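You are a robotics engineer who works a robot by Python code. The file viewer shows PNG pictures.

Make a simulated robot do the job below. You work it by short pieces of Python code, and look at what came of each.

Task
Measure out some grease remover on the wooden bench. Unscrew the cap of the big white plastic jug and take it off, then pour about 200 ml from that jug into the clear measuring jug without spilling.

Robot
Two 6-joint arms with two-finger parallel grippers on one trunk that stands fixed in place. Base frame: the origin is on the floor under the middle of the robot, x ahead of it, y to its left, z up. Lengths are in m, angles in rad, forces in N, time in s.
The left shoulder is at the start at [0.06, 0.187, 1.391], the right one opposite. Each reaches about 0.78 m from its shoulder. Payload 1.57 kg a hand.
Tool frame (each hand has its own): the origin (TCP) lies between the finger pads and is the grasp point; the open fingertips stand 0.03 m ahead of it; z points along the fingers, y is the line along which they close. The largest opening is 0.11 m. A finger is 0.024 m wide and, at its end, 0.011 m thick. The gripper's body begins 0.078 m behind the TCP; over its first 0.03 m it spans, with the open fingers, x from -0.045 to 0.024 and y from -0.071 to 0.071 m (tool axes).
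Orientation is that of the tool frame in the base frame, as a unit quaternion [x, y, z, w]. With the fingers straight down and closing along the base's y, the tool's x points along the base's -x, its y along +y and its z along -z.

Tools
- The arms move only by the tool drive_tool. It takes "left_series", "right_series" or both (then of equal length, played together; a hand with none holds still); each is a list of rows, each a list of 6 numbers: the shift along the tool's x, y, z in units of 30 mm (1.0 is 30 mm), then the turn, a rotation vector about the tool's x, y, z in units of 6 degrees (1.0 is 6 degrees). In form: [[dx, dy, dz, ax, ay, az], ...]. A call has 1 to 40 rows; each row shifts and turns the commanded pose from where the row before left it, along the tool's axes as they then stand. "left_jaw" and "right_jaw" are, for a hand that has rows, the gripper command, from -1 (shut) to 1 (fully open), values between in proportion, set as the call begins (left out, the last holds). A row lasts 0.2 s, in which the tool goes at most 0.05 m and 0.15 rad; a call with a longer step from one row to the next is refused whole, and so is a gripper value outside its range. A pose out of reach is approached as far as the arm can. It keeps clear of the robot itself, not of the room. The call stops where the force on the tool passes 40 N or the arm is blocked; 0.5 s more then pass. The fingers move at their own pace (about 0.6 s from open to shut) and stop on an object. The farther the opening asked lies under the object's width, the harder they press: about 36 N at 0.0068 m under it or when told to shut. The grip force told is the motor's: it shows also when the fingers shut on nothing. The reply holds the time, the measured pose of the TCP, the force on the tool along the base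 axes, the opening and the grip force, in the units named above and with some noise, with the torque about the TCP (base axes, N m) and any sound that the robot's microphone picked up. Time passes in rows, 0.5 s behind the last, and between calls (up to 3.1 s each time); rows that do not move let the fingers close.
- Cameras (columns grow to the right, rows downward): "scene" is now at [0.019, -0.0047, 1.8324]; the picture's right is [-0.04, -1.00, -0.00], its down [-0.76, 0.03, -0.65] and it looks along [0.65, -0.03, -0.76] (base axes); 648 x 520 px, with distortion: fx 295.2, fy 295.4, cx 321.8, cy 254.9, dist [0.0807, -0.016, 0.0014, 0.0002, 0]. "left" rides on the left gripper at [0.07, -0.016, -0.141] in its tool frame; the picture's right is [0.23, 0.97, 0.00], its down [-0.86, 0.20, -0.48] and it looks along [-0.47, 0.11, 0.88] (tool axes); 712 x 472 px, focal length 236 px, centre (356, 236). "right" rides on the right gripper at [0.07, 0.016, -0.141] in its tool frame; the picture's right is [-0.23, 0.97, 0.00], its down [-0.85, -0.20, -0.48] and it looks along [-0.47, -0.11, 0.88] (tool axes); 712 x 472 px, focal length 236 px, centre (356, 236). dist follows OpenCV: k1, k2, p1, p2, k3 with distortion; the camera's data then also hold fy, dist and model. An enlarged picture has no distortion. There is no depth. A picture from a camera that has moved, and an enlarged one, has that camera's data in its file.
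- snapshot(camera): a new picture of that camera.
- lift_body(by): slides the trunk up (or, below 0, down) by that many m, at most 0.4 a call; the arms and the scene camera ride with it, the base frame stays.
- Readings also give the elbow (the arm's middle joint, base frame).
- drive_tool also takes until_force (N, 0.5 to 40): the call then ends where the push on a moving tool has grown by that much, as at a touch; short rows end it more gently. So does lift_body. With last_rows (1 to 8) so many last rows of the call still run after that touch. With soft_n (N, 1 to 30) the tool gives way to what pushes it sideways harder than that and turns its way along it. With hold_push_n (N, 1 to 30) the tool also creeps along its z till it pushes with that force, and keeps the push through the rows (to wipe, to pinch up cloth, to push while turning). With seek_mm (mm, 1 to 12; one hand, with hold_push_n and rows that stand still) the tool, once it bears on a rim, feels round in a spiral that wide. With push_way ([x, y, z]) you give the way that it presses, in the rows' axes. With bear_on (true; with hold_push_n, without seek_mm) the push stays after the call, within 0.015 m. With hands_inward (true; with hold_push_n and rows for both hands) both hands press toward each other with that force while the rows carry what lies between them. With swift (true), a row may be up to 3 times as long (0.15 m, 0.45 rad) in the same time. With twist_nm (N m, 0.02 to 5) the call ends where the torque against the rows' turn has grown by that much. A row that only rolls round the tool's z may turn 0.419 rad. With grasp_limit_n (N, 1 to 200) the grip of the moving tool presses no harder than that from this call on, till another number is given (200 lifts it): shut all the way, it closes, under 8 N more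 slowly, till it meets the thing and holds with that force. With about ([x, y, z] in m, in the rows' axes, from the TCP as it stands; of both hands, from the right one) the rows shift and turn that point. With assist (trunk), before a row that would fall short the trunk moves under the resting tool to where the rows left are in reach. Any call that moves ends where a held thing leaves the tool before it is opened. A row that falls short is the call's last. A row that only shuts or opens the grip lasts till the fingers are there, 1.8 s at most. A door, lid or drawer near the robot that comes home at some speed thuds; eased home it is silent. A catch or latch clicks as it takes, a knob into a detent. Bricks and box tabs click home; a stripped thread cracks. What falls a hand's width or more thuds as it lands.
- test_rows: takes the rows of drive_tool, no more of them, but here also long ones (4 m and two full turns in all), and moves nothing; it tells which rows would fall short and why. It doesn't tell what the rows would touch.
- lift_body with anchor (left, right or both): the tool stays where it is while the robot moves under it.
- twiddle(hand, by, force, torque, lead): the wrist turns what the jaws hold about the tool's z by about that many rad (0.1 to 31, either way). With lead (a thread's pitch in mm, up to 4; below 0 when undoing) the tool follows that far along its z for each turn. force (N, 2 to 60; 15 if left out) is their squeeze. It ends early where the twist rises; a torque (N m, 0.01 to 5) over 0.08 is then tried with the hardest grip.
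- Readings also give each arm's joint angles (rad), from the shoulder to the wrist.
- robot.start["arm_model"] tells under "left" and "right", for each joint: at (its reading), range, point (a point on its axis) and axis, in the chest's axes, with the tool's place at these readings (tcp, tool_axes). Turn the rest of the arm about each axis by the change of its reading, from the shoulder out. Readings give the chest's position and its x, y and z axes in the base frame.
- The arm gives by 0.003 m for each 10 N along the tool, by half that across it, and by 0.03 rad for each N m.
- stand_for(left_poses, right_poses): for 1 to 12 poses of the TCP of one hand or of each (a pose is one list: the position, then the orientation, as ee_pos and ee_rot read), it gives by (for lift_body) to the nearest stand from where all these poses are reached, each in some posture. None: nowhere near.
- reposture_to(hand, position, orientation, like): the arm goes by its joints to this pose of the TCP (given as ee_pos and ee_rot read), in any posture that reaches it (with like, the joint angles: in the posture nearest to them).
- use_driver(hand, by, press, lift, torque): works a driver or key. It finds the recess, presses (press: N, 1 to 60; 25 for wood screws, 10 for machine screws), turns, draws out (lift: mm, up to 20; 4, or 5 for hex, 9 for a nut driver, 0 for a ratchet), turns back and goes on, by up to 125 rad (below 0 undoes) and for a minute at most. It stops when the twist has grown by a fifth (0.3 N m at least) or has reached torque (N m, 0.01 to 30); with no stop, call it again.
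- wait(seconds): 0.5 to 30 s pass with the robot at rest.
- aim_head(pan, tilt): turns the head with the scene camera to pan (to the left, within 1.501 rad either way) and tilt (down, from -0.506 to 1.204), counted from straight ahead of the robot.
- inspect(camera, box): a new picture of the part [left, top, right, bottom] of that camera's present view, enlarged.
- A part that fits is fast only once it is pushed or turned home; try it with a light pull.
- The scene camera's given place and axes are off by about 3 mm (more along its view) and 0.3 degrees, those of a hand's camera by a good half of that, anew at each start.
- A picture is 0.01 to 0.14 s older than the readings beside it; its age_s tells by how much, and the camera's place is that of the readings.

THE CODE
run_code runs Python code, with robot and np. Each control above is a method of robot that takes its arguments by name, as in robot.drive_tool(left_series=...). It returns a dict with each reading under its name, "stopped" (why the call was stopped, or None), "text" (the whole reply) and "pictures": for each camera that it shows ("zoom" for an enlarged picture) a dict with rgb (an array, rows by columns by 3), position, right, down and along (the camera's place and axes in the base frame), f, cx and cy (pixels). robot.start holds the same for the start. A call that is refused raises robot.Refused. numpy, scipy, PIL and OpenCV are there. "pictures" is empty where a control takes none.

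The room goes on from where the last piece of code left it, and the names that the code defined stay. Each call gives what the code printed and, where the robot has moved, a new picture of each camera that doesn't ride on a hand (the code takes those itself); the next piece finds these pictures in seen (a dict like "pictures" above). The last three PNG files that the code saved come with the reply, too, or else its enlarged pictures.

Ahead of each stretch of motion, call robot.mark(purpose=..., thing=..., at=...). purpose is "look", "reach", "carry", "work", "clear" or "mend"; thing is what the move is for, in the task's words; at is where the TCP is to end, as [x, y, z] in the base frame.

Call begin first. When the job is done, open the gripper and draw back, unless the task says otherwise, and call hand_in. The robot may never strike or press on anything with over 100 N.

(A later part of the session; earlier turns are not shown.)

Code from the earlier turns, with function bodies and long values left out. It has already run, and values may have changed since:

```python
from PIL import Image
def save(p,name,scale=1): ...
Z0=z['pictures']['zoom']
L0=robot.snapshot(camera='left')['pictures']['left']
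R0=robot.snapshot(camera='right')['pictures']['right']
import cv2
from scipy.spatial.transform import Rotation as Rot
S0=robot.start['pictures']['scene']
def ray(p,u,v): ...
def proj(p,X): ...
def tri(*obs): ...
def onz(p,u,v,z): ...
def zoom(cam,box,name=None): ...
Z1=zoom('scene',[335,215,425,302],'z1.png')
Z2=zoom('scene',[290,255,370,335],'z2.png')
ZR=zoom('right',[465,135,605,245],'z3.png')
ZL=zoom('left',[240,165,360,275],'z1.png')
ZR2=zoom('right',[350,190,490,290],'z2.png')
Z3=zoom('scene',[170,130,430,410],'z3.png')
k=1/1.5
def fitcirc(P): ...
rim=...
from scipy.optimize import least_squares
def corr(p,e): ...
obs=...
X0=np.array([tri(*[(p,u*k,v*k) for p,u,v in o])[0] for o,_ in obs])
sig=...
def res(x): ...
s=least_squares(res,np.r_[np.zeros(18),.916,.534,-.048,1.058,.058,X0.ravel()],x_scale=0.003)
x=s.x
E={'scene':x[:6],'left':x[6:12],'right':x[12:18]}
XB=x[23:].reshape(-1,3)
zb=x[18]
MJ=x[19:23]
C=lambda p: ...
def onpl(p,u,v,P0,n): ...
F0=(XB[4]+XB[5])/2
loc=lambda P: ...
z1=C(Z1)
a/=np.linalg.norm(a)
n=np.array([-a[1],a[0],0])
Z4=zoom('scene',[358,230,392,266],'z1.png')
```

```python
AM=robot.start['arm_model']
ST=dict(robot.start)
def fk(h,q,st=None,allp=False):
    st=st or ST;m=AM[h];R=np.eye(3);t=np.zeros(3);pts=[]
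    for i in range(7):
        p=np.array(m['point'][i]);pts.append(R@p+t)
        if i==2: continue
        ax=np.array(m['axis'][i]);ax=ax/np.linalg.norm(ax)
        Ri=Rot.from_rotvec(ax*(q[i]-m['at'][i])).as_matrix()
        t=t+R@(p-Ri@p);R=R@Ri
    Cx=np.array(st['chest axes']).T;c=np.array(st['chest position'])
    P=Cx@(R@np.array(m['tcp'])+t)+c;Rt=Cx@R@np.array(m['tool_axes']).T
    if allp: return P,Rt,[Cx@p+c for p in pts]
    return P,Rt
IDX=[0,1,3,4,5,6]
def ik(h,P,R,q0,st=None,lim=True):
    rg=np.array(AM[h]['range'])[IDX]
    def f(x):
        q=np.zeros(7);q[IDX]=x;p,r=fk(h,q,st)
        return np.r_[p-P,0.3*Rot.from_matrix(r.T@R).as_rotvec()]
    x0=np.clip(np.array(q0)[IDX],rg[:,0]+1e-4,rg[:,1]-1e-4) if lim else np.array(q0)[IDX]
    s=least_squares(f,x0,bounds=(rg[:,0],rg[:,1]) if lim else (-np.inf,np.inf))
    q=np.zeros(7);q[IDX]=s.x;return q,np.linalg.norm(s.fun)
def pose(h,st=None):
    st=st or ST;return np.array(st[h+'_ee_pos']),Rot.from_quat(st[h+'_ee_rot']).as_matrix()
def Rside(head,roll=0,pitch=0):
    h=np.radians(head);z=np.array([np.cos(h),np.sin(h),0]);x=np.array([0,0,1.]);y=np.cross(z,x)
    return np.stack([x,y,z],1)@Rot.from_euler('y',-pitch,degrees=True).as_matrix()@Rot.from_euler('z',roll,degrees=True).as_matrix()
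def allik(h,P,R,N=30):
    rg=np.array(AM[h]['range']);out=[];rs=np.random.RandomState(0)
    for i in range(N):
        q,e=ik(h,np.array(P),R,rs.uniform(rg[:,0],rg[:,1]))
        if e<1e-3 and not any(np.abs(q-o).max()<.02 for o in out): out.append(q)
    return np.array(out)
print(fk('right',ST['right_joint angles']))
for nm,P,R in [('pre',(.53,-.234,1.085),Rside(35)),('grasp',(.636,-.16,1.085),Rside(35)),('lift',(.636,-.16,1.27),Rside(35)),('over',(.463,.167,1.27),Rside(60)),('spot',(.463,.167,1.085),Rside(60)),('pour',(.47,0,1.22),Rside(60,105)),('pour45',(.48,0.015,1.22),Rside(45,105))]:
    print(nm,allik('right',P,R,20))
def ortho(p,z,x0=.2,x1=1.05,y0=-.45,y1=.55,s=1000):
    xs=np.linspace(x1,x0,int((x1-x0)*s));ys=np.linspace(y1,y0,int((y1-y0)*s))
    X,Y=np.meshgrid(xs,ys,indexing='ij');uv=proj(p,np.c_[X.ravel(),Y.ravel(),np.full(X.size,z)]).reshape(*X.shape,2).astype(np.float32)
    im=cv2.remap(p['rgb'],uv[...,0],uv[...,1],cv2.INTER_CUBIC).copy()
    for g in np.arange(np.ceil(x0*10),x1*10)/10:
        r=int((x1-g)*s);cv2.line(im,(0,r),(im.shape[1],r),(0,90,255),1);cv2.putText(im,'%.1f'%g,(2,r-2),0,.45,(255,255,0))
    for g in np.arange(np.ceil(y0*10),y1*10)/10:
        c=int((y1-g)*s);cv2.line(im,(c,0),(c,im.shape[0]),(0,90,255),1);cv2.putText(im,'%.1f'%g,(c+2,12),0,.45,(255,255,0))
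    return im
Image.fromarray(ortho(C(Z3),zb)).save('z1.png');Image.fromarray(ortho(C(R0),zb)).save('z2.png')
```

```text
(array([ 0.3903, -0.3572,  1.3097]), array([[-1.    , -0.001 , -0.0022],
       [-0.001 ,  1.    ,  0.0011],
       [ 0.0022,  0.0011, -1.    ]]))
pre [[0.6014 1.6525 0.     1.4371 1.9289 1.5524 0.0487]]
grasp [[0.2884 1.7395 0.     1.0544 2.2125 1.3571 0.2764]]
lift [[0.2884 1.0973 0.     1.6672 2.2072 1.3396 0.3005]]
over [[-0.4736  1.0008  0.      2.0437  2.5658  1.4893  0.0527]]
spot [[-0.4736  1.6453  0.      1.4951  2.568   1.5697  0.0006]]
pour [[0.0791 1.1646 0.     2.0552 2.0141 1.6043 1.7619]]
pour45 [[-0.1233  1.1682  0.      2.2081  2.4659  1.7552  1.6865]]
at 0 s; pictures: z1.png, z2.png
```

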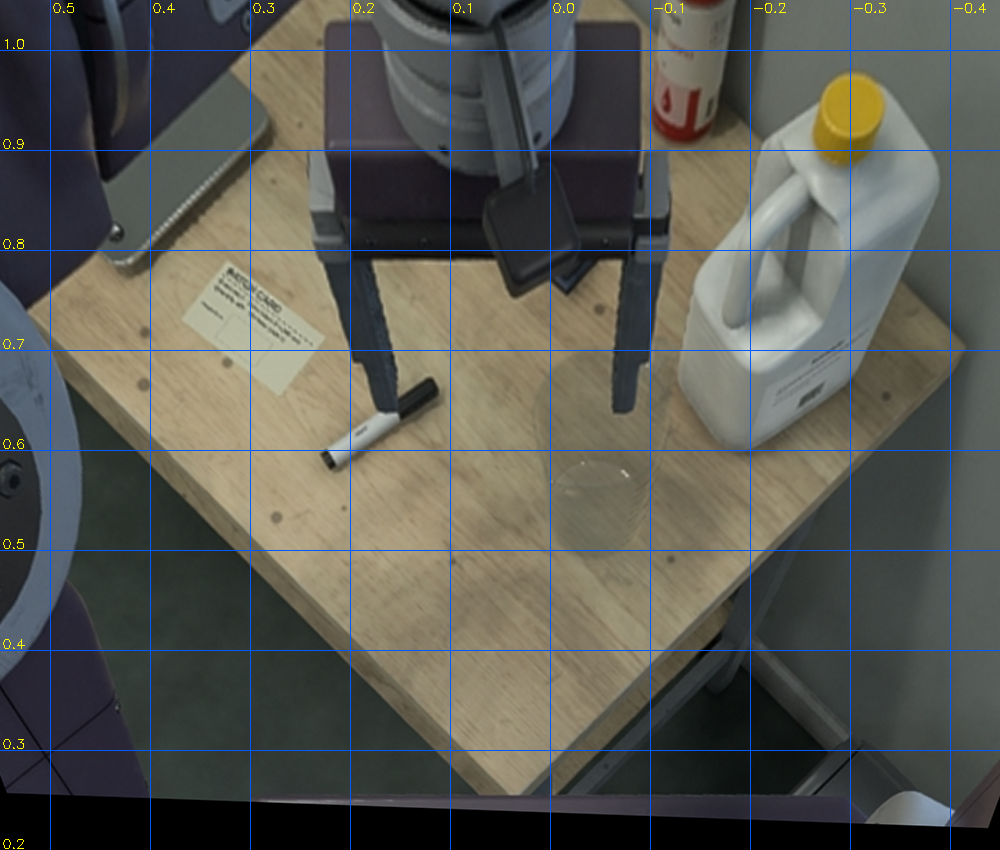

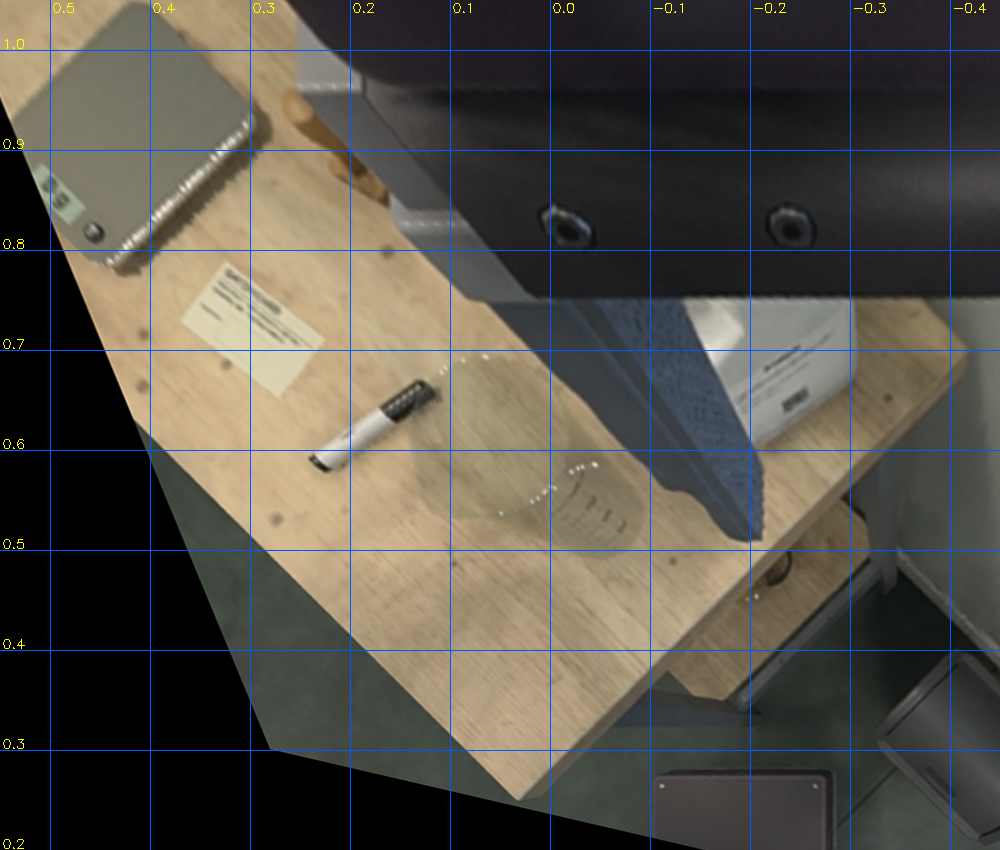

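```python
from scipy.spatial.transform import Slerp
def rows_from(P0,R0_,poses):
    rows=[];P,R=P0,R0_
    for p,r in poses:
        d=R.T@(p-P)/0.03;w=np.degrees(Rot.from_matrix(R.T@r).as_rotvec())/6
        rows.append([float(v) for v in np.r_[d,w]]);P,R=p,r
    return rows
def ease(N):
    t=np.arange(1,N+1)/N;return t*t*(3-2*t)
def line(P0,Ra,P1,Rb,N,e=True):
    s=ease(N) if e else np.arange(1,N+1)/N
    w=Rot.from_matrix(Ra.T@Rb).as_rotvec()
    return [(np.array(P0)+(np.array(P1)-P0)*t,Ra@Rot.from_rotvec(w*t).as_matrix()) for t in s]
def Rdown(yaw):
    return Rot.from_euler('z',yaw,degrees=True).as_matrix()@np.diag([-1.,1,-1])
def jpath(h,P1,R1,N,q1=None):
    q0=np.array(ST[h+'_joint angles'])
    if q1 is None: q1,e=ik(h,np.array(P1),R1,q0);assert e<1e-3
    P0,Ra=pose(h);off=P0-fk(h,q0)[0];out=[]
    for t in ease(N):
        p,r=fk(h,q0+(q1-q0)*t);out.append((p+off*(1-t),r))
    out[-1]=(np.array(P1),R1);return out
def mx(rows):
    r=np.array(rows);return round(np.linalg.norm(r[:,:3],axis=1).max()*.03,4),round(np.radians(np.linalg.norm(r[:,3:],axis=1).max()*6),3)
def trace(h,poses,every=3,q=None):
    q=np.array(ST[h+'_joint angles']) if q is None else q
    for i,(p,r) in enumerate(poses):
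        q,e=ik(h,p,r,q)
        if i%every==0 or i==len(poses)-1 or e>1e-3: print(i,p,r[:,2].round(2),q.round(2),round(e,4))
    return q
jaw=lambda g:float(np.clip(g/0.11*2-1,-1,1))
def show(r,hs=('left','right')):
    print('t',r.get('t'),'stopped',r['stopped'])
    for h in hs:
        if h+'_ee_pos' in r: print(h,r[h+'_ee_pos'],r[h+'_ee_rot'],'F',r[h+'_force'],'T',r[h+'_ft_torque'],'gap',r[h+'_finger_gap'],r[h+'_finger_force'])
    known=('t:','left_','right_','trunk','chest','head')
    ex=[l for l in r['text'].split('\n') if not l.startswith(known)]
    if ex: print(ex)
def upd(r):
    ST.update({k_:v for k_,v in r.items() if k_!='pictures'});return r
H0=np.array([.636,-.160,1.085])
Rg=Rside(34.7);Ppre=H0-0.14*Rg[:,2]
q1=ik('right',Ppre,Rg,[0.6,1.65,0,1.43,1.93,1.55,0.05])[0]
pr=jpath('right',Ppre,Rg,26,q1);rr=rows_from(*pose('right'),pr);print(mx(rr));trace('right',pr)
pr2=line(*pose('right'),Ppre,Rg,28);print(mx(rows_from(*pose('right'),pr2)));trace('right',pr2)
PL=np.array([.47,.38,1.39])
pl=line(*pose('left'),PL,Rdown(-100),28);rl=rows_from(*pose('left'),pl);print(mx(rl));trace('left',pl)
```

```text
(np.float64(0.021), np.float64(0.16))
0 [ 0.3914 -0.3564  1.3075] [-0.    0.01 -1.  ] [ 0.48  0.38  0.    1.69  0.01  1.07 -0.47] 0.0
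3 [ 0.3936 -0.3337  1.2846] [-0.03  0.14 -0.99] [ 0.49  0.46  0.    1.68  0.12  1.1  -0.44] 0.0
6 [ 0.4005 -0.2901  1.2493] [-0.06  0.38 -0.92] [ 0.5   0.61  0.    1.65  0.34  1.16 -0.39] 0.0
9 [ 0.4173 -0.2392  1.2176] [-0.02  0.66 -0.75] [ 0.53  0.8   0.    1.62  0.63  1.23 -0.31] 0.0
12 [ 0.4466 -0.2009  1.1935] [ 0.12  0.85 -0.51] [ 0.55  1.01  0.    1.58  0.95  1.32 -0.22] 0.0
15 [ 0.4816 -0.1894  1.1693] [ 0.35  0.9  -0.26] [ 0.58  1.23  0.    1.54  1.28  1.4  -0.14] 0.0
18 [ 0.5084 -0.2025  1.1384] [ 0.58  0.81 -0.1 ] [ 0.6   1.42  0.    1.5   1.57  1.47 -0.06] 0.0
21 [ 0.5197 -0.2244  1.1063] [ 0.74  0.67 -0.02] [ 0.62  1.57  0.    1.48  1.78  1.53 -0.  ] 0.0
24 [ 0.521  -0.2386  1.0865] [ 0.82  0.58 -0.  ] [0.63 1.64 0.   1.46 1.9  1.56 0.03] 0.0
25 [ 0.5209 -0.2397  1.085 ] [0.82 0.57 0.  ] [0.63 1.65 0.   1.46 1.91 1.56 0.03] 0.0
(np.float64(0.0152), np.float64(0.145))
0 [ 0.3918 -0.3576  1.3085] [-0.    0.01 -1.  ] [ 0.48  0.38  0.    1.69  0.    1.07 -0.47] 0.0
3 [ 0.3985 -0.3514  1.2969] [-0.03  0.1  -0.99] [ 0.5   0.46  0.    1.62  0.09  1.14 -0.44] 0.0
6 [ 0.4115 -0.3395  1.2743] [-0.05  0.3  -0.95] [ 0.55  0.62  0.    1.48  0.24  1.25 -0.36] 0.0
9 [ 0.4291 -0.3235  1.2439] [-0.01  0.53 -0.84] [ 0.62  0.81  0.    1.35  0.45  1.36 -0.24] 0.0
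12 [ 0.4492 -0.3052  1.2091] [ 0.11  0.74 -0.66] [ 0.69  1.02  0.    1.29  0.71  1.42 -0.12] 0.0
15 [ 0.4699 -0.2863  1.1733] [ 0.3   0.85 -0.44] [ 0.73  1.2   0.    1.3   0.99  1.43 -0.04] 0.0
18 [ 0.4893 -0.2685  1.1396] [ 0.51  0.83 -0.23] [ 0.75  1.37  0.    1.36  1.3   1.43 -0.02] 0.0
21 [ 0.5056 -0.2537  1.1115] [ 0.68  0.73 -0.09] [ 0.71  1.52  0.    1.42  1.59  1.47 -0.01] 0.0
24 [ 0.5168 -0.2435  1.0922] [ 0.79  0.62 -0.02] [0.66 1.61 0.   1.45 1.81 1.53 0.01] 0.0
27 [ 0.5209 -0.2397  1.085 ] [ 0.82  0.57 -0.  ] [0.63 1.65 0.   1.46 1.91 1.56 0.03] 0.0
(np.float64(0.0203), np.float64(0.093))
0 [0.3429 0.0239 1.389 ] [ 0.  0. -1.] [-0.53  0.15  0.    1.7  -0.    1.3   0.52] 0.0
3 [0.3495 0.0424 1.3891] [ 0.  0. -1.] [-0.47  0.14  0.    1.71 -0.    1.29  0.37] 0.0
6 [0.3623 0.0784 1.3892] [ 0.  0. -1.] [-0.35  0.13  0.    1.72 -0.    1.29  0.07] 0.0
9 [0.3796 0.1268 1.3893] [ 0.  0. -1.] [-0.19  0.14  0.    1.7  -0.    1.29 -0.32] 0.0
12 [0.3994 0.1822 1.3894] [ 0.  0. -1.] [-0.02  0.19  0.    1.64 -0.    1.31 -0.76] 0.0
15 [0.4198 0.2393 1.3896] [ 0.  0. -1.] [ 0.14  0.28  0.    1.52 -0.    1.34 -1.2 ] 0.0
18 [0.4389 0.293  1.3898] [ 0.  0. -1.] [ 0.27  0.39  0.    1.35 -0.    1.4  -1.59] 0.0
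21 [0.4549 0.3378 1.3899] [ 0.  0. -1.] [ 0.36  0.51  0.    1.16  0.    1.47 -1.9 ] 0.0
24 [0.4659 0.3686 1.39  ] [ 0.  0. -1.] [ 0.42  0.62  0.    0.98  0.    1.55 -2.11] 0.0
27 [0.47 0.38 1.39] [-0.  0. -1.] [ 0.44  0.66  0.    0.89  0.    1.59 -2.18] 0.0
at 0 s; pictures: none, as the robot has not moved
```

```python
pr=jpath('right',Ppre,Rg,29,q1);rr=rows_from(*pose('right'),pr)
pl=line(*pose('left'),PL,Rdown(-100),29);rl=rows_from(*pose('left'),pl)
print(mx(rr),robot.test_rows(left_series=rl,right_series=rr)['text'])
robot.mark(purpose='reach',thing='handle of the big white plastic jug',at=H0.tolist())
r=upd(robot.drive_tool(left_series=rl,right_series=rr,right_jaw=jaw(0.044),left_jaw=jaw(0.07)));show(r)
print(Ppre,Rot.from_matrix(Rg).as_quat(),r['right_joint angles'],r['chest position'])
def snap(c,name=None,s=1.5):
    p=robot.snapshot(camera=c)['pictures'][c];p['cam']=c
    if name: save(p,name,s)
    return p
def zoom(cam,box,name=None):
    p=robot.inspect(camera=cam,box=[int(b) for b in box])['pictures']['zoom'];p['cam']=cam
    if name: save(p,name,1.5)
    return p
R1=snap('right','z1.png');L1=snap('left','z2.png');Z5=zoom('scene',[220,180,430,400],'z3.png')
```

```text
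(np.float64(0.0189), np.float64(0.143)) every row is in reach
t 7.0 stopped None
left [0.4706, 0.3824, 1.3904] [0.765, 0.644, 0.0, 0.001] F [-0.1, -0.3, 1.0] T [-0.02, 0.05, 0.01] gap 0.0698 0.1
right [0.521, -0.2397, 1.0854] [0.677, 0.209, 0.673, -0.211] F [0.5, -0.9, -0.2] T [-0.04, -0.02, -0.01] gap 0.0444 0.0
["left joints allow a turn about the tool's z of: [0.698, -5.061]", "right joints allow a turn about the tool's z of: [2.967, -2.967]"]
[ 0.5209 -0.2397  1.085 ] [ 0.6749  0.2109  0.6749 -0.2109] [0.632, 1.641, 0.0, 1.478, 1.906, 1.562, 0.024] [0.0013, -0.0001, 1.3906]
at 7 s; pictures: scene, z1.png, z2.png, z3.png
```

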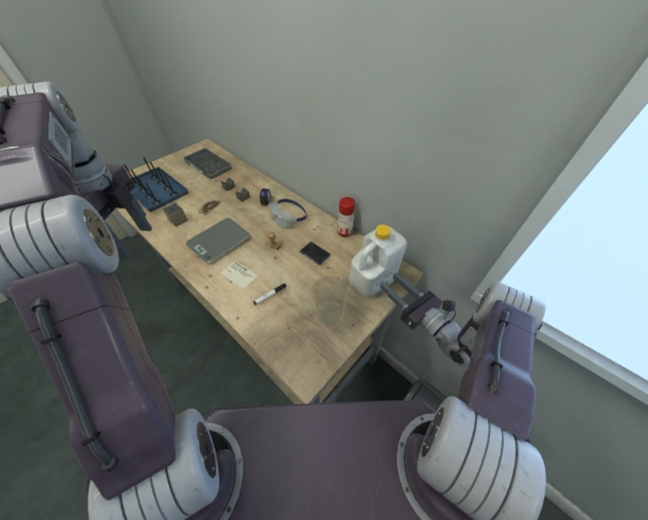

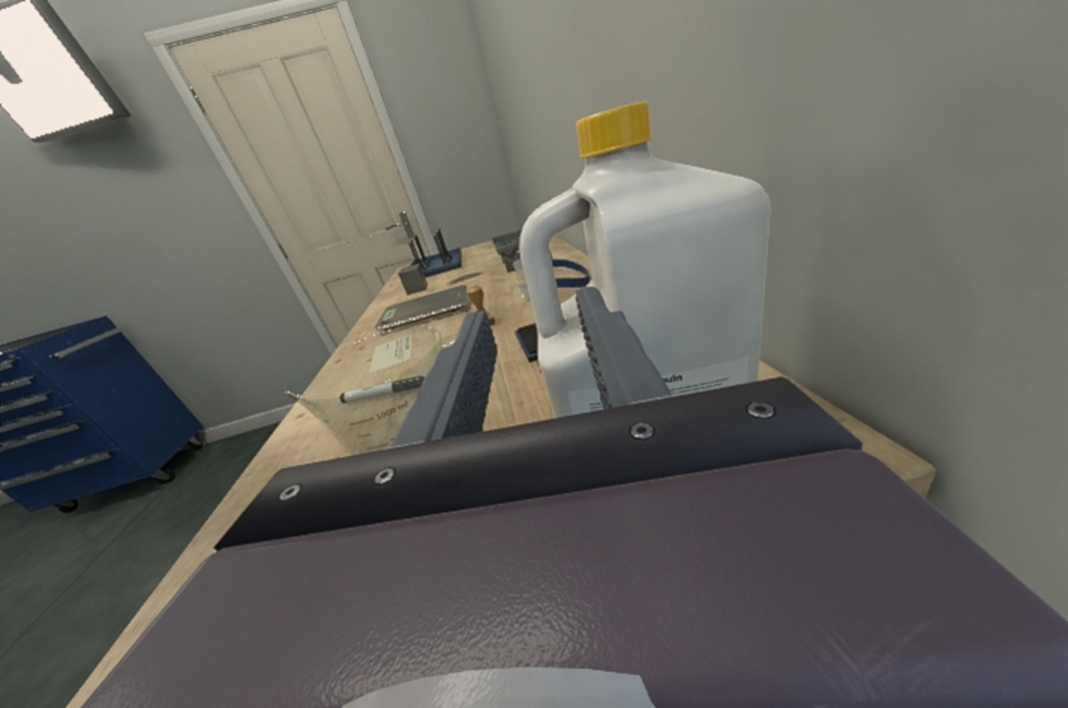

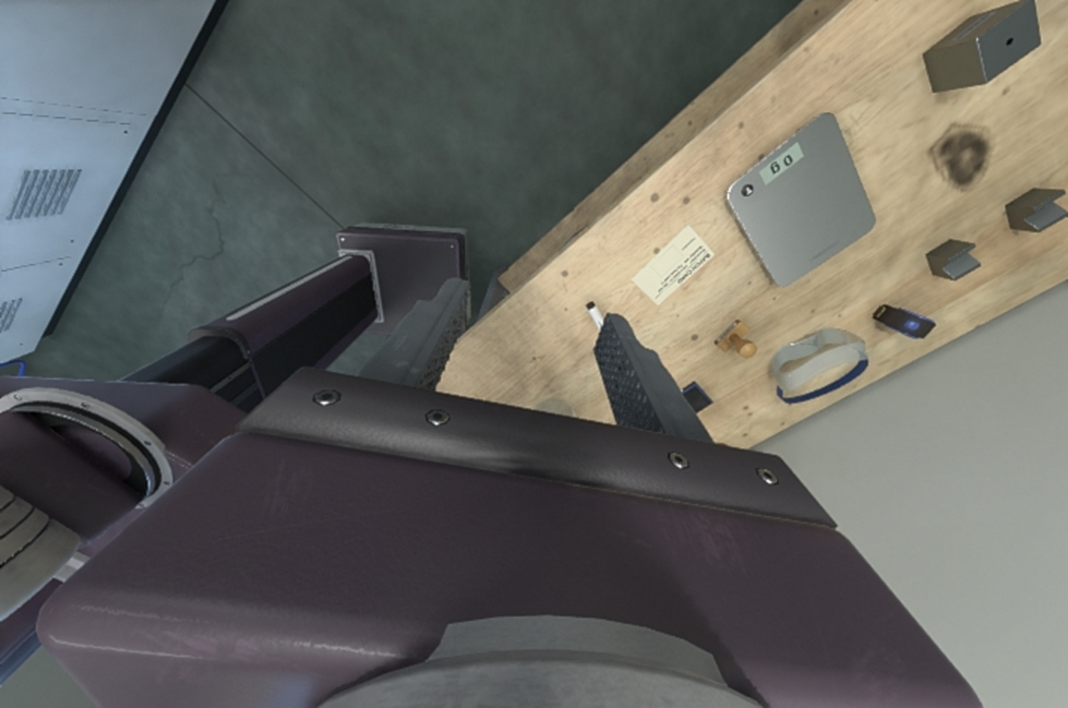

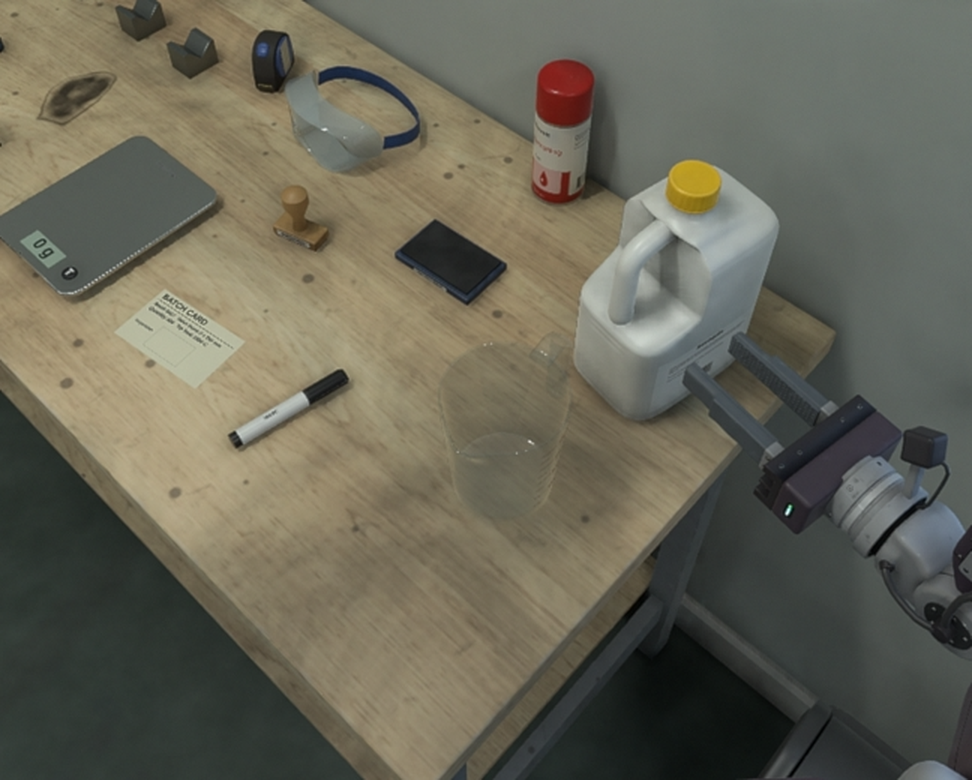

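```python
ZR3=zoom('right',[300,50,560,290],'z1.png')
def planeview(p,O,ex,ey,xr,yr,s=3000,step=.02):
    xs=np.arange(xr[0],xr[1],1/s);ys=np.arange(yr[1],yr[0],-1/s)
    X,Y=np.meshgrid(xs,ys);W=O+X.reshape(-1,1)*ex+Y.reshape(-1,1)*ey
    uv=proj(p,W).reshape(*X.shape,2).astype(np.float32)
    im=cv2.remap(p['rgb'],uv[...,0],uv[...,1],cv2.INTER_CUBIC).copy();ov=im.copy()
    for g in np.arange(np.ceil(xr[0]/step),xr[1]/step)*step:
        c=int(round((g-xr[0])*s));cv2.line(ov,(c,0),(c,im.shape[0]),(0,90,255),1)
    for g in np.arange(np.ceil(yr[0]/step),yr[1]/step)*step:
        c=int(round((yr[1]-g)*s));cv2.line(ov,(0,c),(im.shape[1],c),(0,90,255),1)
    im=cv2.addWeighted(im,.55,ov,.45,0)
    for g in np.arange(np.ceil(xr[0]/step),xr[1]/step)*step: cv2.putText(im,'%.2f'%g,(int((g-xr[0])*s)+2,12),0,.4,(255,255,0))
    for g in np.arange(np.ceil(yr[0]/step),yr[1]/step)*step: cv2.putText(im,'%.2f'%g,(2,int((yr[1]-g)*s)-2),0,.4,(255,255,0))
    return im
up=np.array([0,0,1.])
Image.fromarray(planeview(C(ZR3),np.r_[H0[:2],0],Rg[:,1],up,(-.06,.22),(.98,1.2),3600)).save('z2.png')
ZR4=zoom('right',[330,110,450,240],'z3.png')
```

```text
at 7 s; pictures: z1.png, z2.png, z3.png
```

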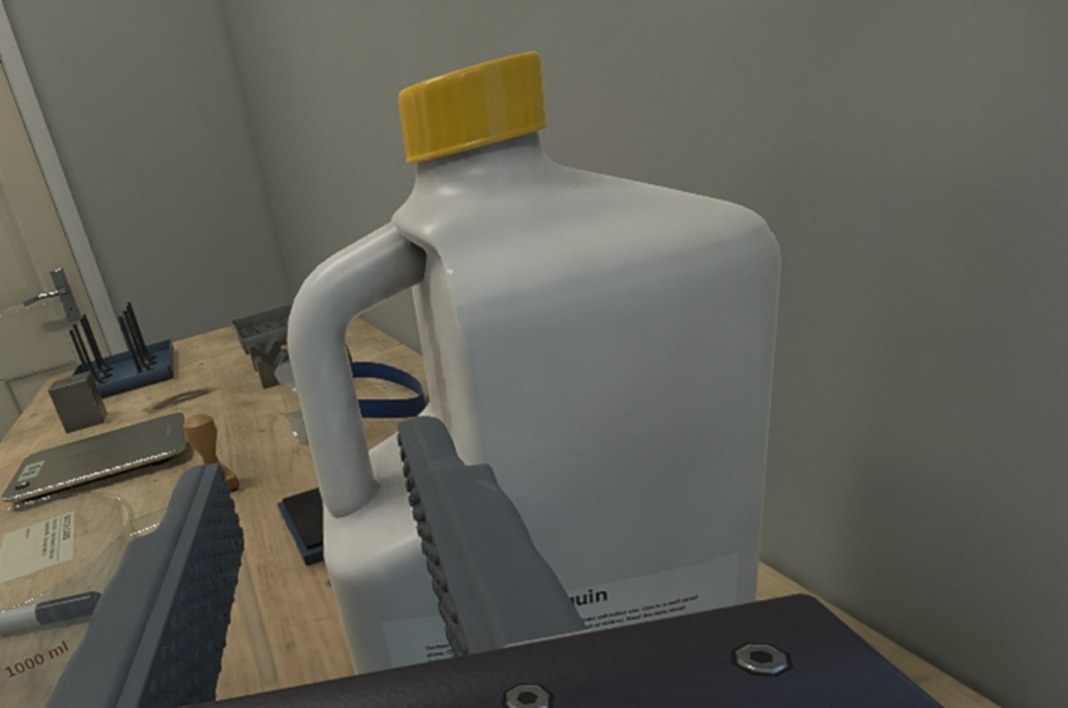

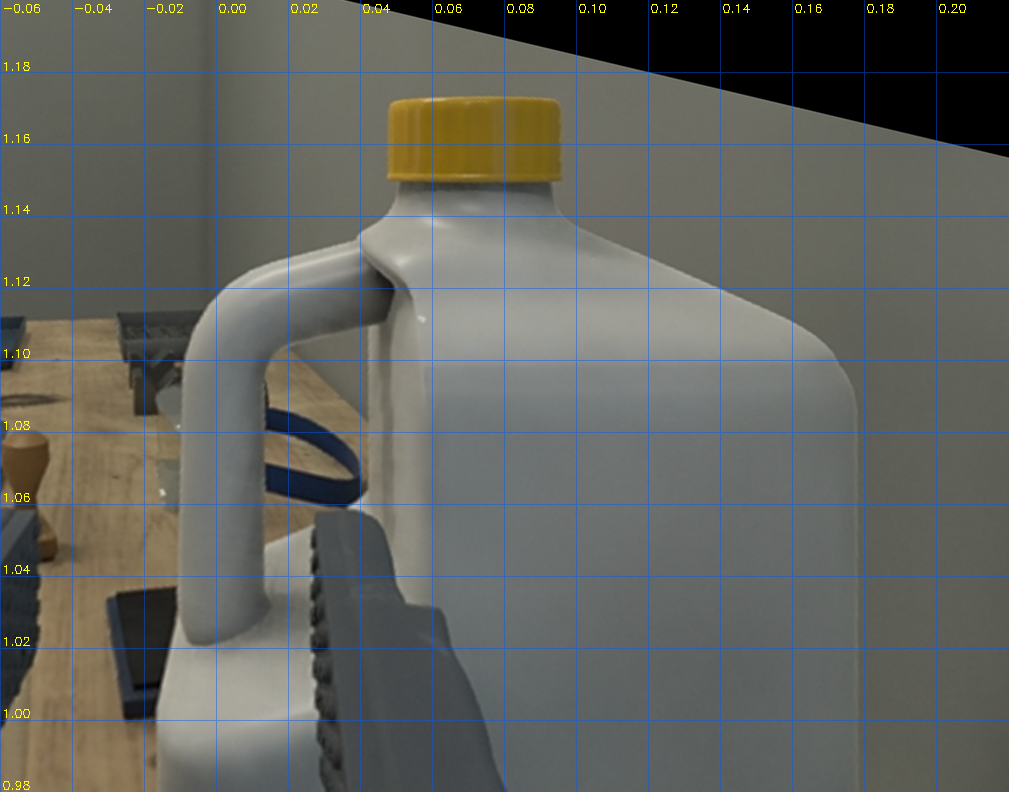

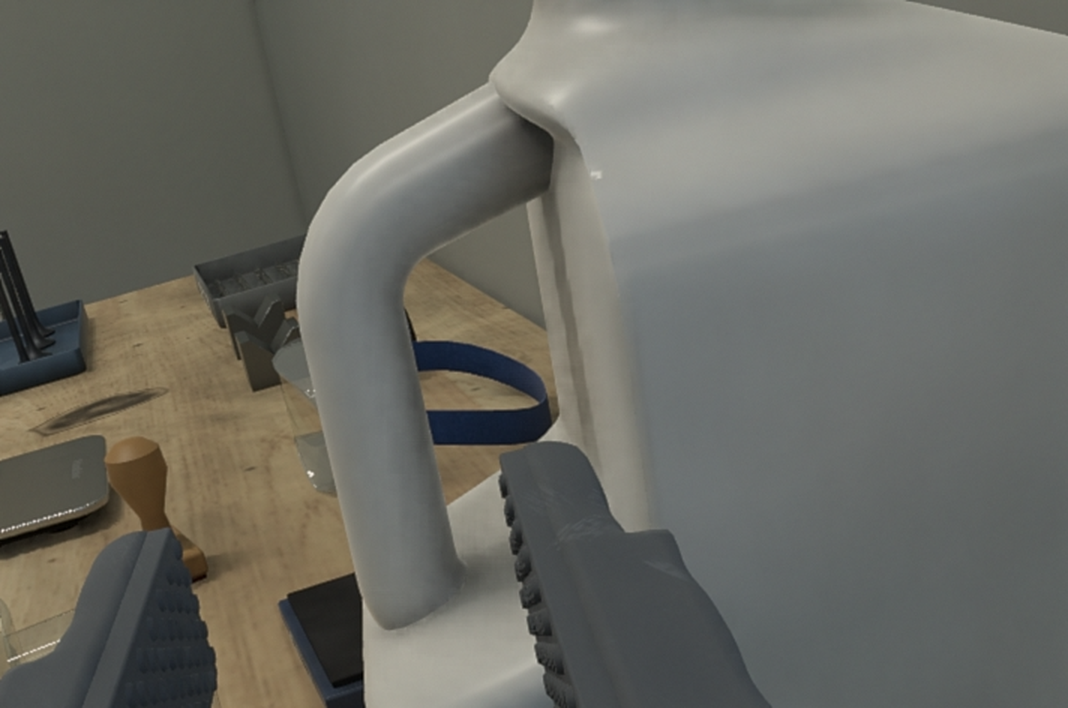

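```python
PG=H0+0.002*Rg[:,1]+0.005*Rg[:,2];PG[2]=1.073
robot.mark(purpose='reach',thing='handle of the big white plastic jug',at=PG.tolist())
P1=PG-0.098*Rg[:,2]
ps=line(Ppre,Rg,P1,Rg,4,e=False)+line(P1,Rg,PG,Rg,10,e=False)
r=upd(robot.drive_tool(right_series=rows_from(Ppre,Rg,ps),right_jaw=jaw(0.038),until_force=3));show(r);print(PG)
R2=snap('right','z1.png');Z6=zoom('scene',[300,215,430,330],'z2.png')
```

```text
t 13.3 stopped None
left [0.4705, 0.3823, 1.3905] [0.765, 0.644, 0.0, 0.001] F [0.5, 0.1, -0.4] T [0.01, -0.01, 0.0] gap 0.0698 0.2
right [0.6394, -0.1579, 1.0733] [0.678, 0.207, 0.673, -0.211] F [0.1, -0.3, -1.0] T [0.03, 0.02, 0.05] gap 0.0384 0.1
["right joints allow a turn about the tool's z of: [2.618, -3.316]"]
[ 0.6412 -0.1588  1.073 ]
at 13 s; pictures: scene, z1.png, z2.png
```

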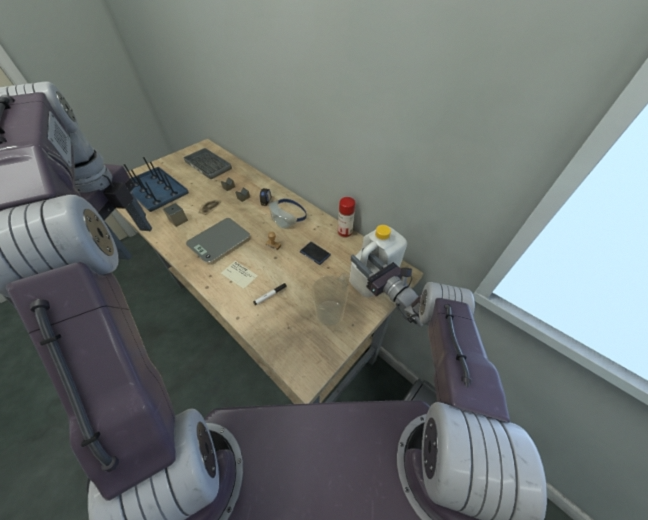

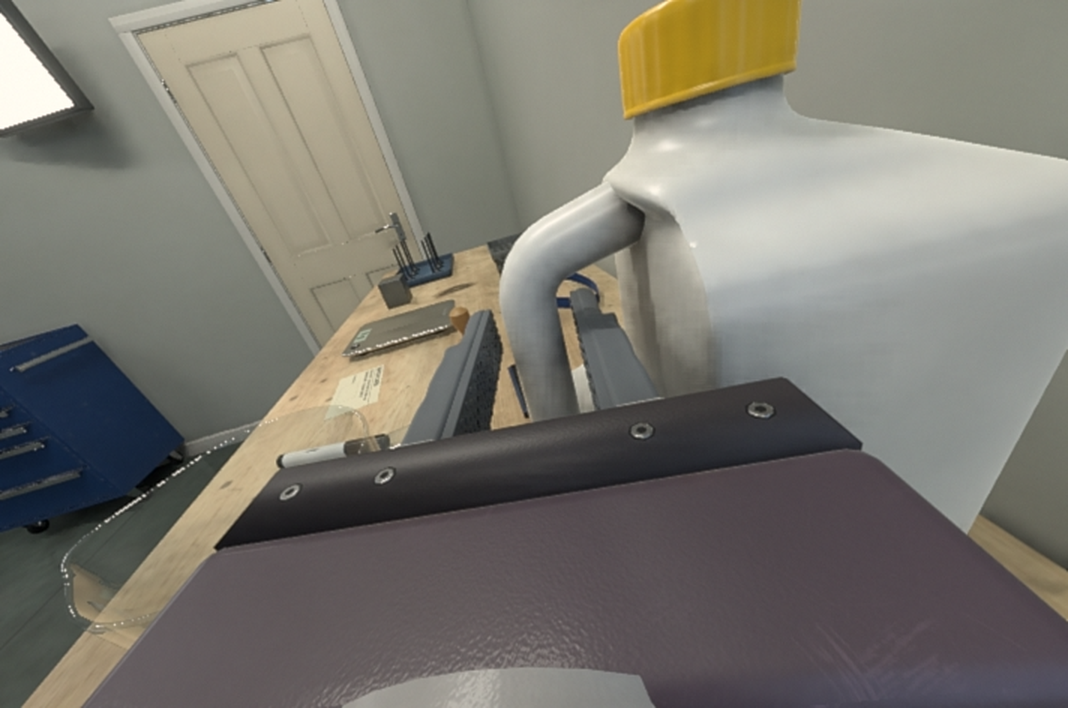

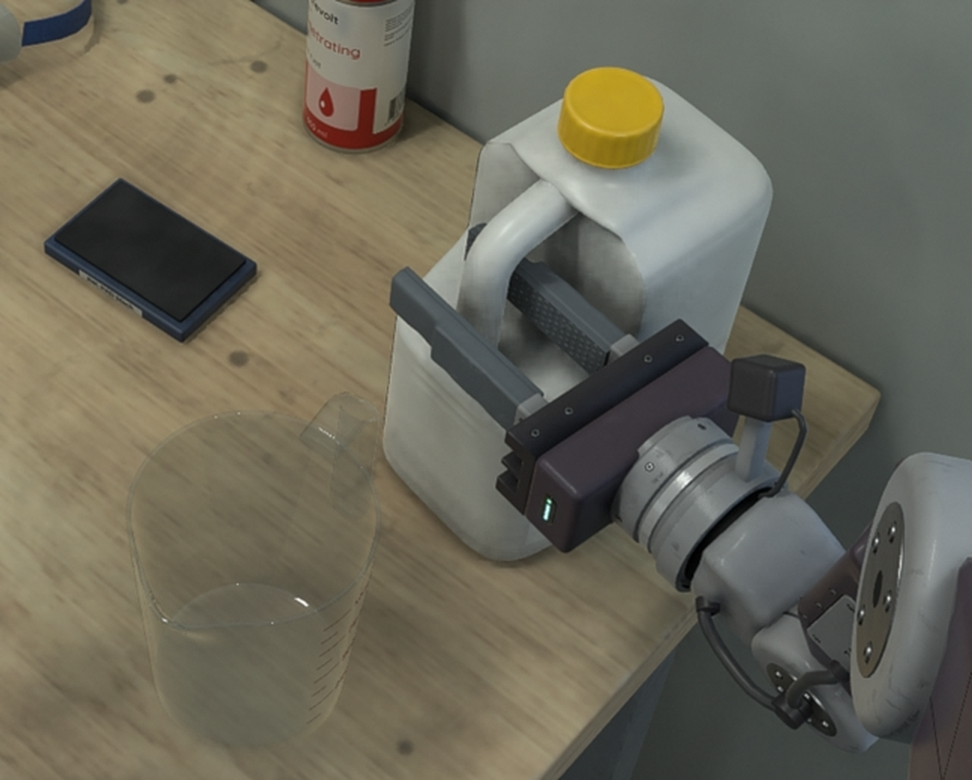

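```python
s_=robot.snapshot(camera='right');print([k_ for k_ in s_],s_['text'])
def toolview(p,h,name,st=None,xr=(-.04,.2),yr=(-.06,.12),z=0,s=4000):
    P,R=pose(h,st);Image.fromarray(planeview(C(p),P+R[:,2]*z,R[:,1],R[:,0],xr,yr,s)).save(name)
toolview(R2,'right','z1.png',z=-.002)
r=upd(robot.wait(seconds=0.8));show(r,['right']);print([ (k_,v) for k_,v in r.items() if 'force' in k_]);TARE=dict(r)
robot.mark(purpose='reach',thing='handle of the big white plastic jug',at=PG.tolist())
r=upd(robot.drive_tool(right_series=[[0]*6],right_jaw=-1));show(r,['right'])
R3=snap('right')
SPOT=np.array([.462,.167,1.073])
robot.mark(purpose='carry',thing='big white plastic jug',at=SPOT.tolist())
P2=PG+[0,0,.025]
r=upd(robot.drive_tool(right_series=rows_from(PG,Rg,line(PG,Rg,P2,Rg,5))));show(r,['right'])
R4=snap('right');toolview(R4,'right','z2.png',z=-.002);Z7=zoom('scene',[300,215,430,330],'z3.png')
```

```text
['stopped', 'text', 'taken', 'pictures'] taken
t 14.1 stopped None
right [0.6393, -0.158, 1.0734] [0.676, 0.21, 0.673, -0.212] F [0.3, 1.0, 0.1] T [-0.03, 0.01, -0.02] gap 0.0384 0.0
[('left_force', [0.0, -0.4, -0.2]), ('left_mean force', [-0.08, 0.49, 0.17]), ('left_finger_force', 0.0), ('right_force', [0.3, 1.0, 0.1]), ('right_mean force', [0.09, 0.09, 0.36]), ('right_finger_force', 0.0)]
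t 14.9 stopped None
right [0.6397, -0.1581, 1.073] [0.676, 0.21, 0.674, -0.211] F [0.1, -1.5, -0.5] T [0.01, -0.03, 0.0] gap 0.0242 36.5
["right joints allow a turn about the tool's z of: [2.618, -3.316]"]
t 16.4 stopped None
right [0.6397, -0.158, 1.0988] [0.678, 0.204, 0.672, -0.216] F [0.1, 0.4, -8.8] T [0.5, 0.31, 0.0] gap 0.0242 36.3
["right joints allow a turn about the tool's z of: [2.618, -3.142]"]
at 16 s; pictures: scene, z1.png, z2.png, z3.png
```

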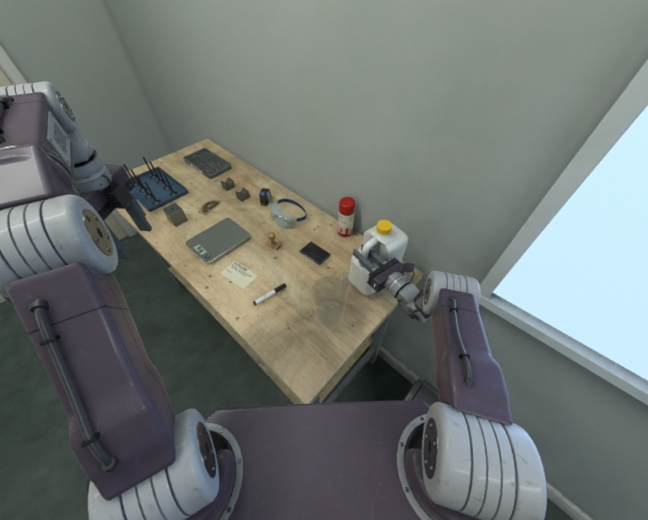

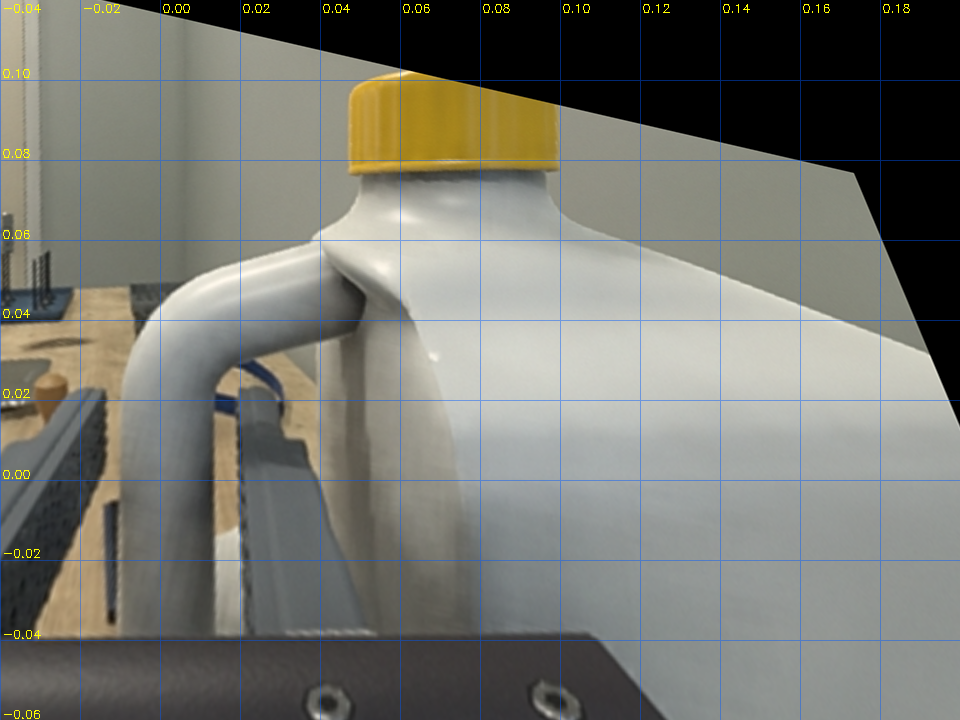

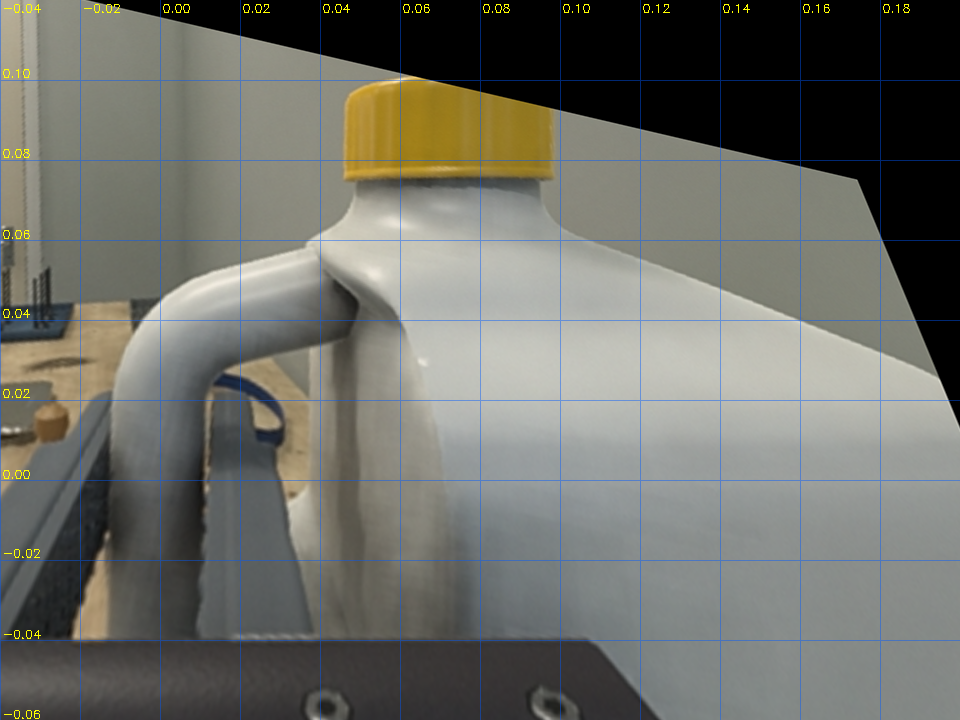

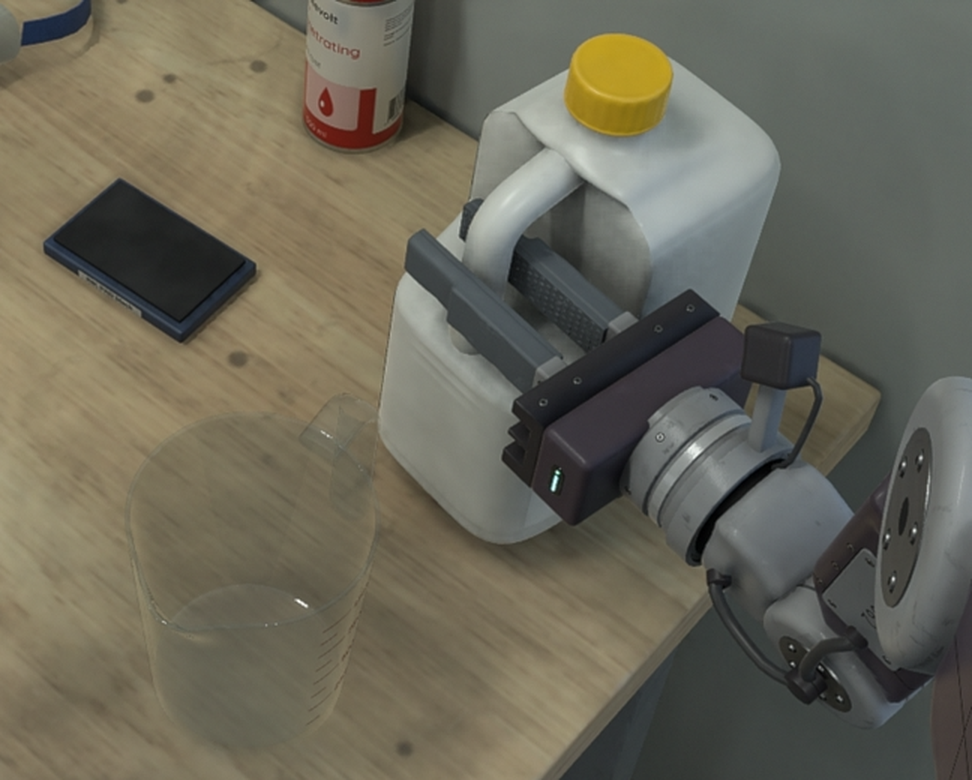

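```python
from scipy.interpolate import BSpline
# jug surface points in the tool frame
def rrect(hl,hw,rc,N=9):
    out=[]
    for sx,sy,a0 in [(1,1,0),(-1,1,90),(-1,-1,180),(1,-1,270)]:
        for t in np.radians(np.linspace(a0,a0+90,N)): out.append([sx*(hl-rc)+rc*np.cos(t),sy*(hw-rc)+rc*np.sin(t)])
    o=np.array(out+[out[0]]);d=np.r_[0,np.cumsum(np.linalg.norm(np.diff(o,axis=0),axis=1))];s=np.linspace(0,d[-1],72,endpoint=False)
    return np.c_[np.interp(s,d,o[:,0]),np.interp(s,d,o[:,1])]
JP=[]
for xx in np.arange(-.167,.031,.009): JP+= [[xx,.0705+u,-.002+v] for u,v in rrect(.087,.058,.018)]
for f in (.25,.5,.75): JP+= [[-.167,.0705+u*f,-.002+v*f] for u,v in rrect(.087,.058,.018)]
for f in np.linspace(0,1,7): JP+= [[.036+.028*f,.0705+u,-.002+v] for u,v in rrect(.085-.06*f,.056-.031*f,.018+.006*f)]
for xx in (.07,.08,.09,.096): JP+= [[xx,.0705+u,-.002+v] for u,v in rrect(.0215,.0215,.021)]
JP=np.array(JP)
HP=np.array([[x_,y_,z_] for x_ in (-.045,-.01,.024) for y_ in np.linspace(-.073,.073,12) for z_ in (-.078,-.1,-.125)]+[[.045*np.cos(t),.045*np.sin(t),z_] for t in np.linspace(0,6.28,16) for z_ in np.linspace(-.13,-.28,8)]+[[.095,y_,z_] for y_ in (-.005,.037) for z_ in (-.13,-.17)])
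th=np.linspace(0,2*np.pi,48,endpoint=False);sd=np.array([.478-.538,-.008+.045]);sd/=np.linalg.norm(sd)
MP=[[MJ[0]+(.05+.009*f)*np.cos(t),MJ[1]+(.05+.009*f)*np.sin(t),zb+.146*f] for t in th for f in np.linspace(0,1,12)]
MP+=[[*(MJ[:2]+sd*d),1.052] for d in (.065,.073,-.07,-.085,-.1)]+[[*(MJ[:2]-sd*.1),z_] for z_ in np.linspace(.95,1.05,8)]
MP=np.array(MP)
from scipy.spatial import cKDTree
KM=cKDTree(MP)
def clear(P,R): return round(KM.query(JP@R.T+P)[0].min(),3),round(KM.query(HP@R.T+P)[0].min(),3)
def spline(ctrl,N,deg=2,e=True):
    c=np.array(ctrl,float);m=len(c);t=np.r_[[0]*deg,np.linspace(0,1,m-deg+1),[1]*deg];b=BSpline(t,c,deg)
    u=np.linspace(0,1,600);p=b(u);d=np.r_[0,np.cumsum(np.linalg.norm(np.diff(p,axis=0),axis=1))]
    s=ease(N) if e else np.arange(1,N+1)/N
    return b(np.interp(s*d[-1],d,u))
HS=55;Rs=Rside(HS);SPOT=np.r_[np.array([.521,.134])-.0705*Rs[:2,1],1.073];print(SPOT)
W=1e-3
ctrl=[[*P2,34.7*W,0],[PG[0],PG[1],1.19,34.7*W,-1*W],[PG[0]-.005,PG[1]+.01,1.265,34.7*W,-1*W],[SPOT[0],SPOT[1],1.265,HS*W,-1*W],[SPOT[0],SPOT[1],1.19,HS*W,-1*W],[SPOT[0],SPOT[1],1.085,HS*W,-1*W]]
pc=[(v[:3],Rside(v[3]/W,v[4]/W)) for v in spline(ctrl,32)]
print([clear(*p) for p in pc]);trace('right',pc);rr=rows_from(P2,Rg,pc);print(mx(rr),robot.test_rows(right_series=rr)['text'])
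B=(JP[:72]@Rs.T+SPOT);print('edge',((B[:,0]-B[:,1]-.213)/2**.5).min(),'marker',min(np.linalg.norm(B[:,:2]-(np.array([.585,.225])*(1-t)+np.array([.662,.115])*t),axis=1).min() for t in np.linspace(0,1,20)))
```

```text
[0.4632 0.1744 1.073 ]
[(np.float64(0.044), np.float64(0.039)), (np.float64(0.044), np.float64(0.04)), (np.float64(0.044), np.float64(0.043)), (np.float64(0.044), np.float64(0.049)), (np.float64(0.045), np.float64(0.059)), (np.float64(0.045), np.float64(0.073)), (np.float64(0.044), np.float64(0.09)), (np.float64(0.044), np.float64(0.11)), (np.float64(0.042), np.float64(0.133)), (np.float64(0.036), np.float64(0.148)), (np.float64(0.035), np.float64(0.156)), (np.float64(0.04), np.float64(0.161)), (np.float64(0.043), np.float64(0.164)), (np.float64(0.044), np.float64(0.166)), (np.float64(0.045), np.float64(0.167)), (np.float64(0.046), np.float64(0.167)), (np.float64(0.045), np.float64(0.167)), (np.float64(0.045), np.float64(0.167)), (np.float64(0.043), np.float64(0.165)), (np.float64(0.04), np.float64(0.162)), (np.float64(0.035), np.float64(0.157)), (np.float64(0.033), np.float64(0.148)), (np.float64(0.029), np.float64(0.126)), (np.float64(0.029), np.float64(0.103)), (np.float64(0.029), np.float64(0.084)), (np.float64(0.029), np.float64(0.067)), (np.float64(0.029), np.float64(0.055)), (np.float64(0.029), np.float64(0.047)), (np.float64(0.029), np.float64(0.044)), (np.float64(0.029), np.float64(0.044)), (np.float64(0.03), np.float64(0.045)), (np.float64(0.03), np.float64(0.045))]
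0 [ 0.6412 -0.1588  1.0999] [0.82 0.57 0.  ] [0.28 1.68 0.   1.12 2.23 1.36 0.27] 0.0
3 [ 0.6412 -0.1587  1.1267] [0.82 0.57 0.  ] [0.28 1.58 0.   1.25 2.23 1.38 0.24] 0.0
6 [ 0.6406 -0.1574  1.1799] [0.82 0.57 0.  ] [0.28 1.39 0.   1.45 2.23 1.38 0.22] 0.0
9 [ 0.631  -0.1392  1.2453] [0.81 0.58 0.  ] [0.25 1.16 0.   1.68 2.25 1.38 0.22] 0.0
12 [ 0.5915 -0.0651  1.2621] [0.77 0.64 0.  ] [0.1  1.05 0.   1.9  2.34 1.44 0.12] 0.0
15 [0.5478 0.0165 1.265 ] [0.71 0.71 0.  ] [-0.1   1.02  0.    2.04  2.45  1.51  0.04] 0.0
18 [0.5041 0.0982 1.2613] [0.64 0.77 0.  ] [-0.33  1.02  0.    2.09  2.6   1.54 -0.  ] 0.0
21 [0.4655 0.1702 1.2386] [0.58 0.82 0.  ] [-0.54  1.1   0.    2.02  2.73  1.56 -0.01] 0.0
24 [0.4632 0.1744 1.1669] [0.57 0.82 0.  ] [-0.55  1.35  0.    1.83  2.74  1.61 -0.04] 0.0
27 [0.4632 0.1744 1.1137] [0.57 0.82 0.  ] [-0.55  1.54  0.    1.65  2.74  1.62 -0.04] 0.0
30 [0.4632 0.1744 1.0869] [0.57 0.82 0.  ] [-0.55  1.63  0.    1.54  2.74  1.6  -0.03] 0.0
31 [0.4632 0.1744 1.085 ] [0.57 0.82 0.  ] [-0.55  1.64  0.    1.53  2.74  1.6  -0.03] 0.0
(np.float64(0.0312), np.float64(0.03)) every row is in reach
edge 0.030530420186561498 marker 0.027585952798335242
at 16 s; pictures: scene
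```

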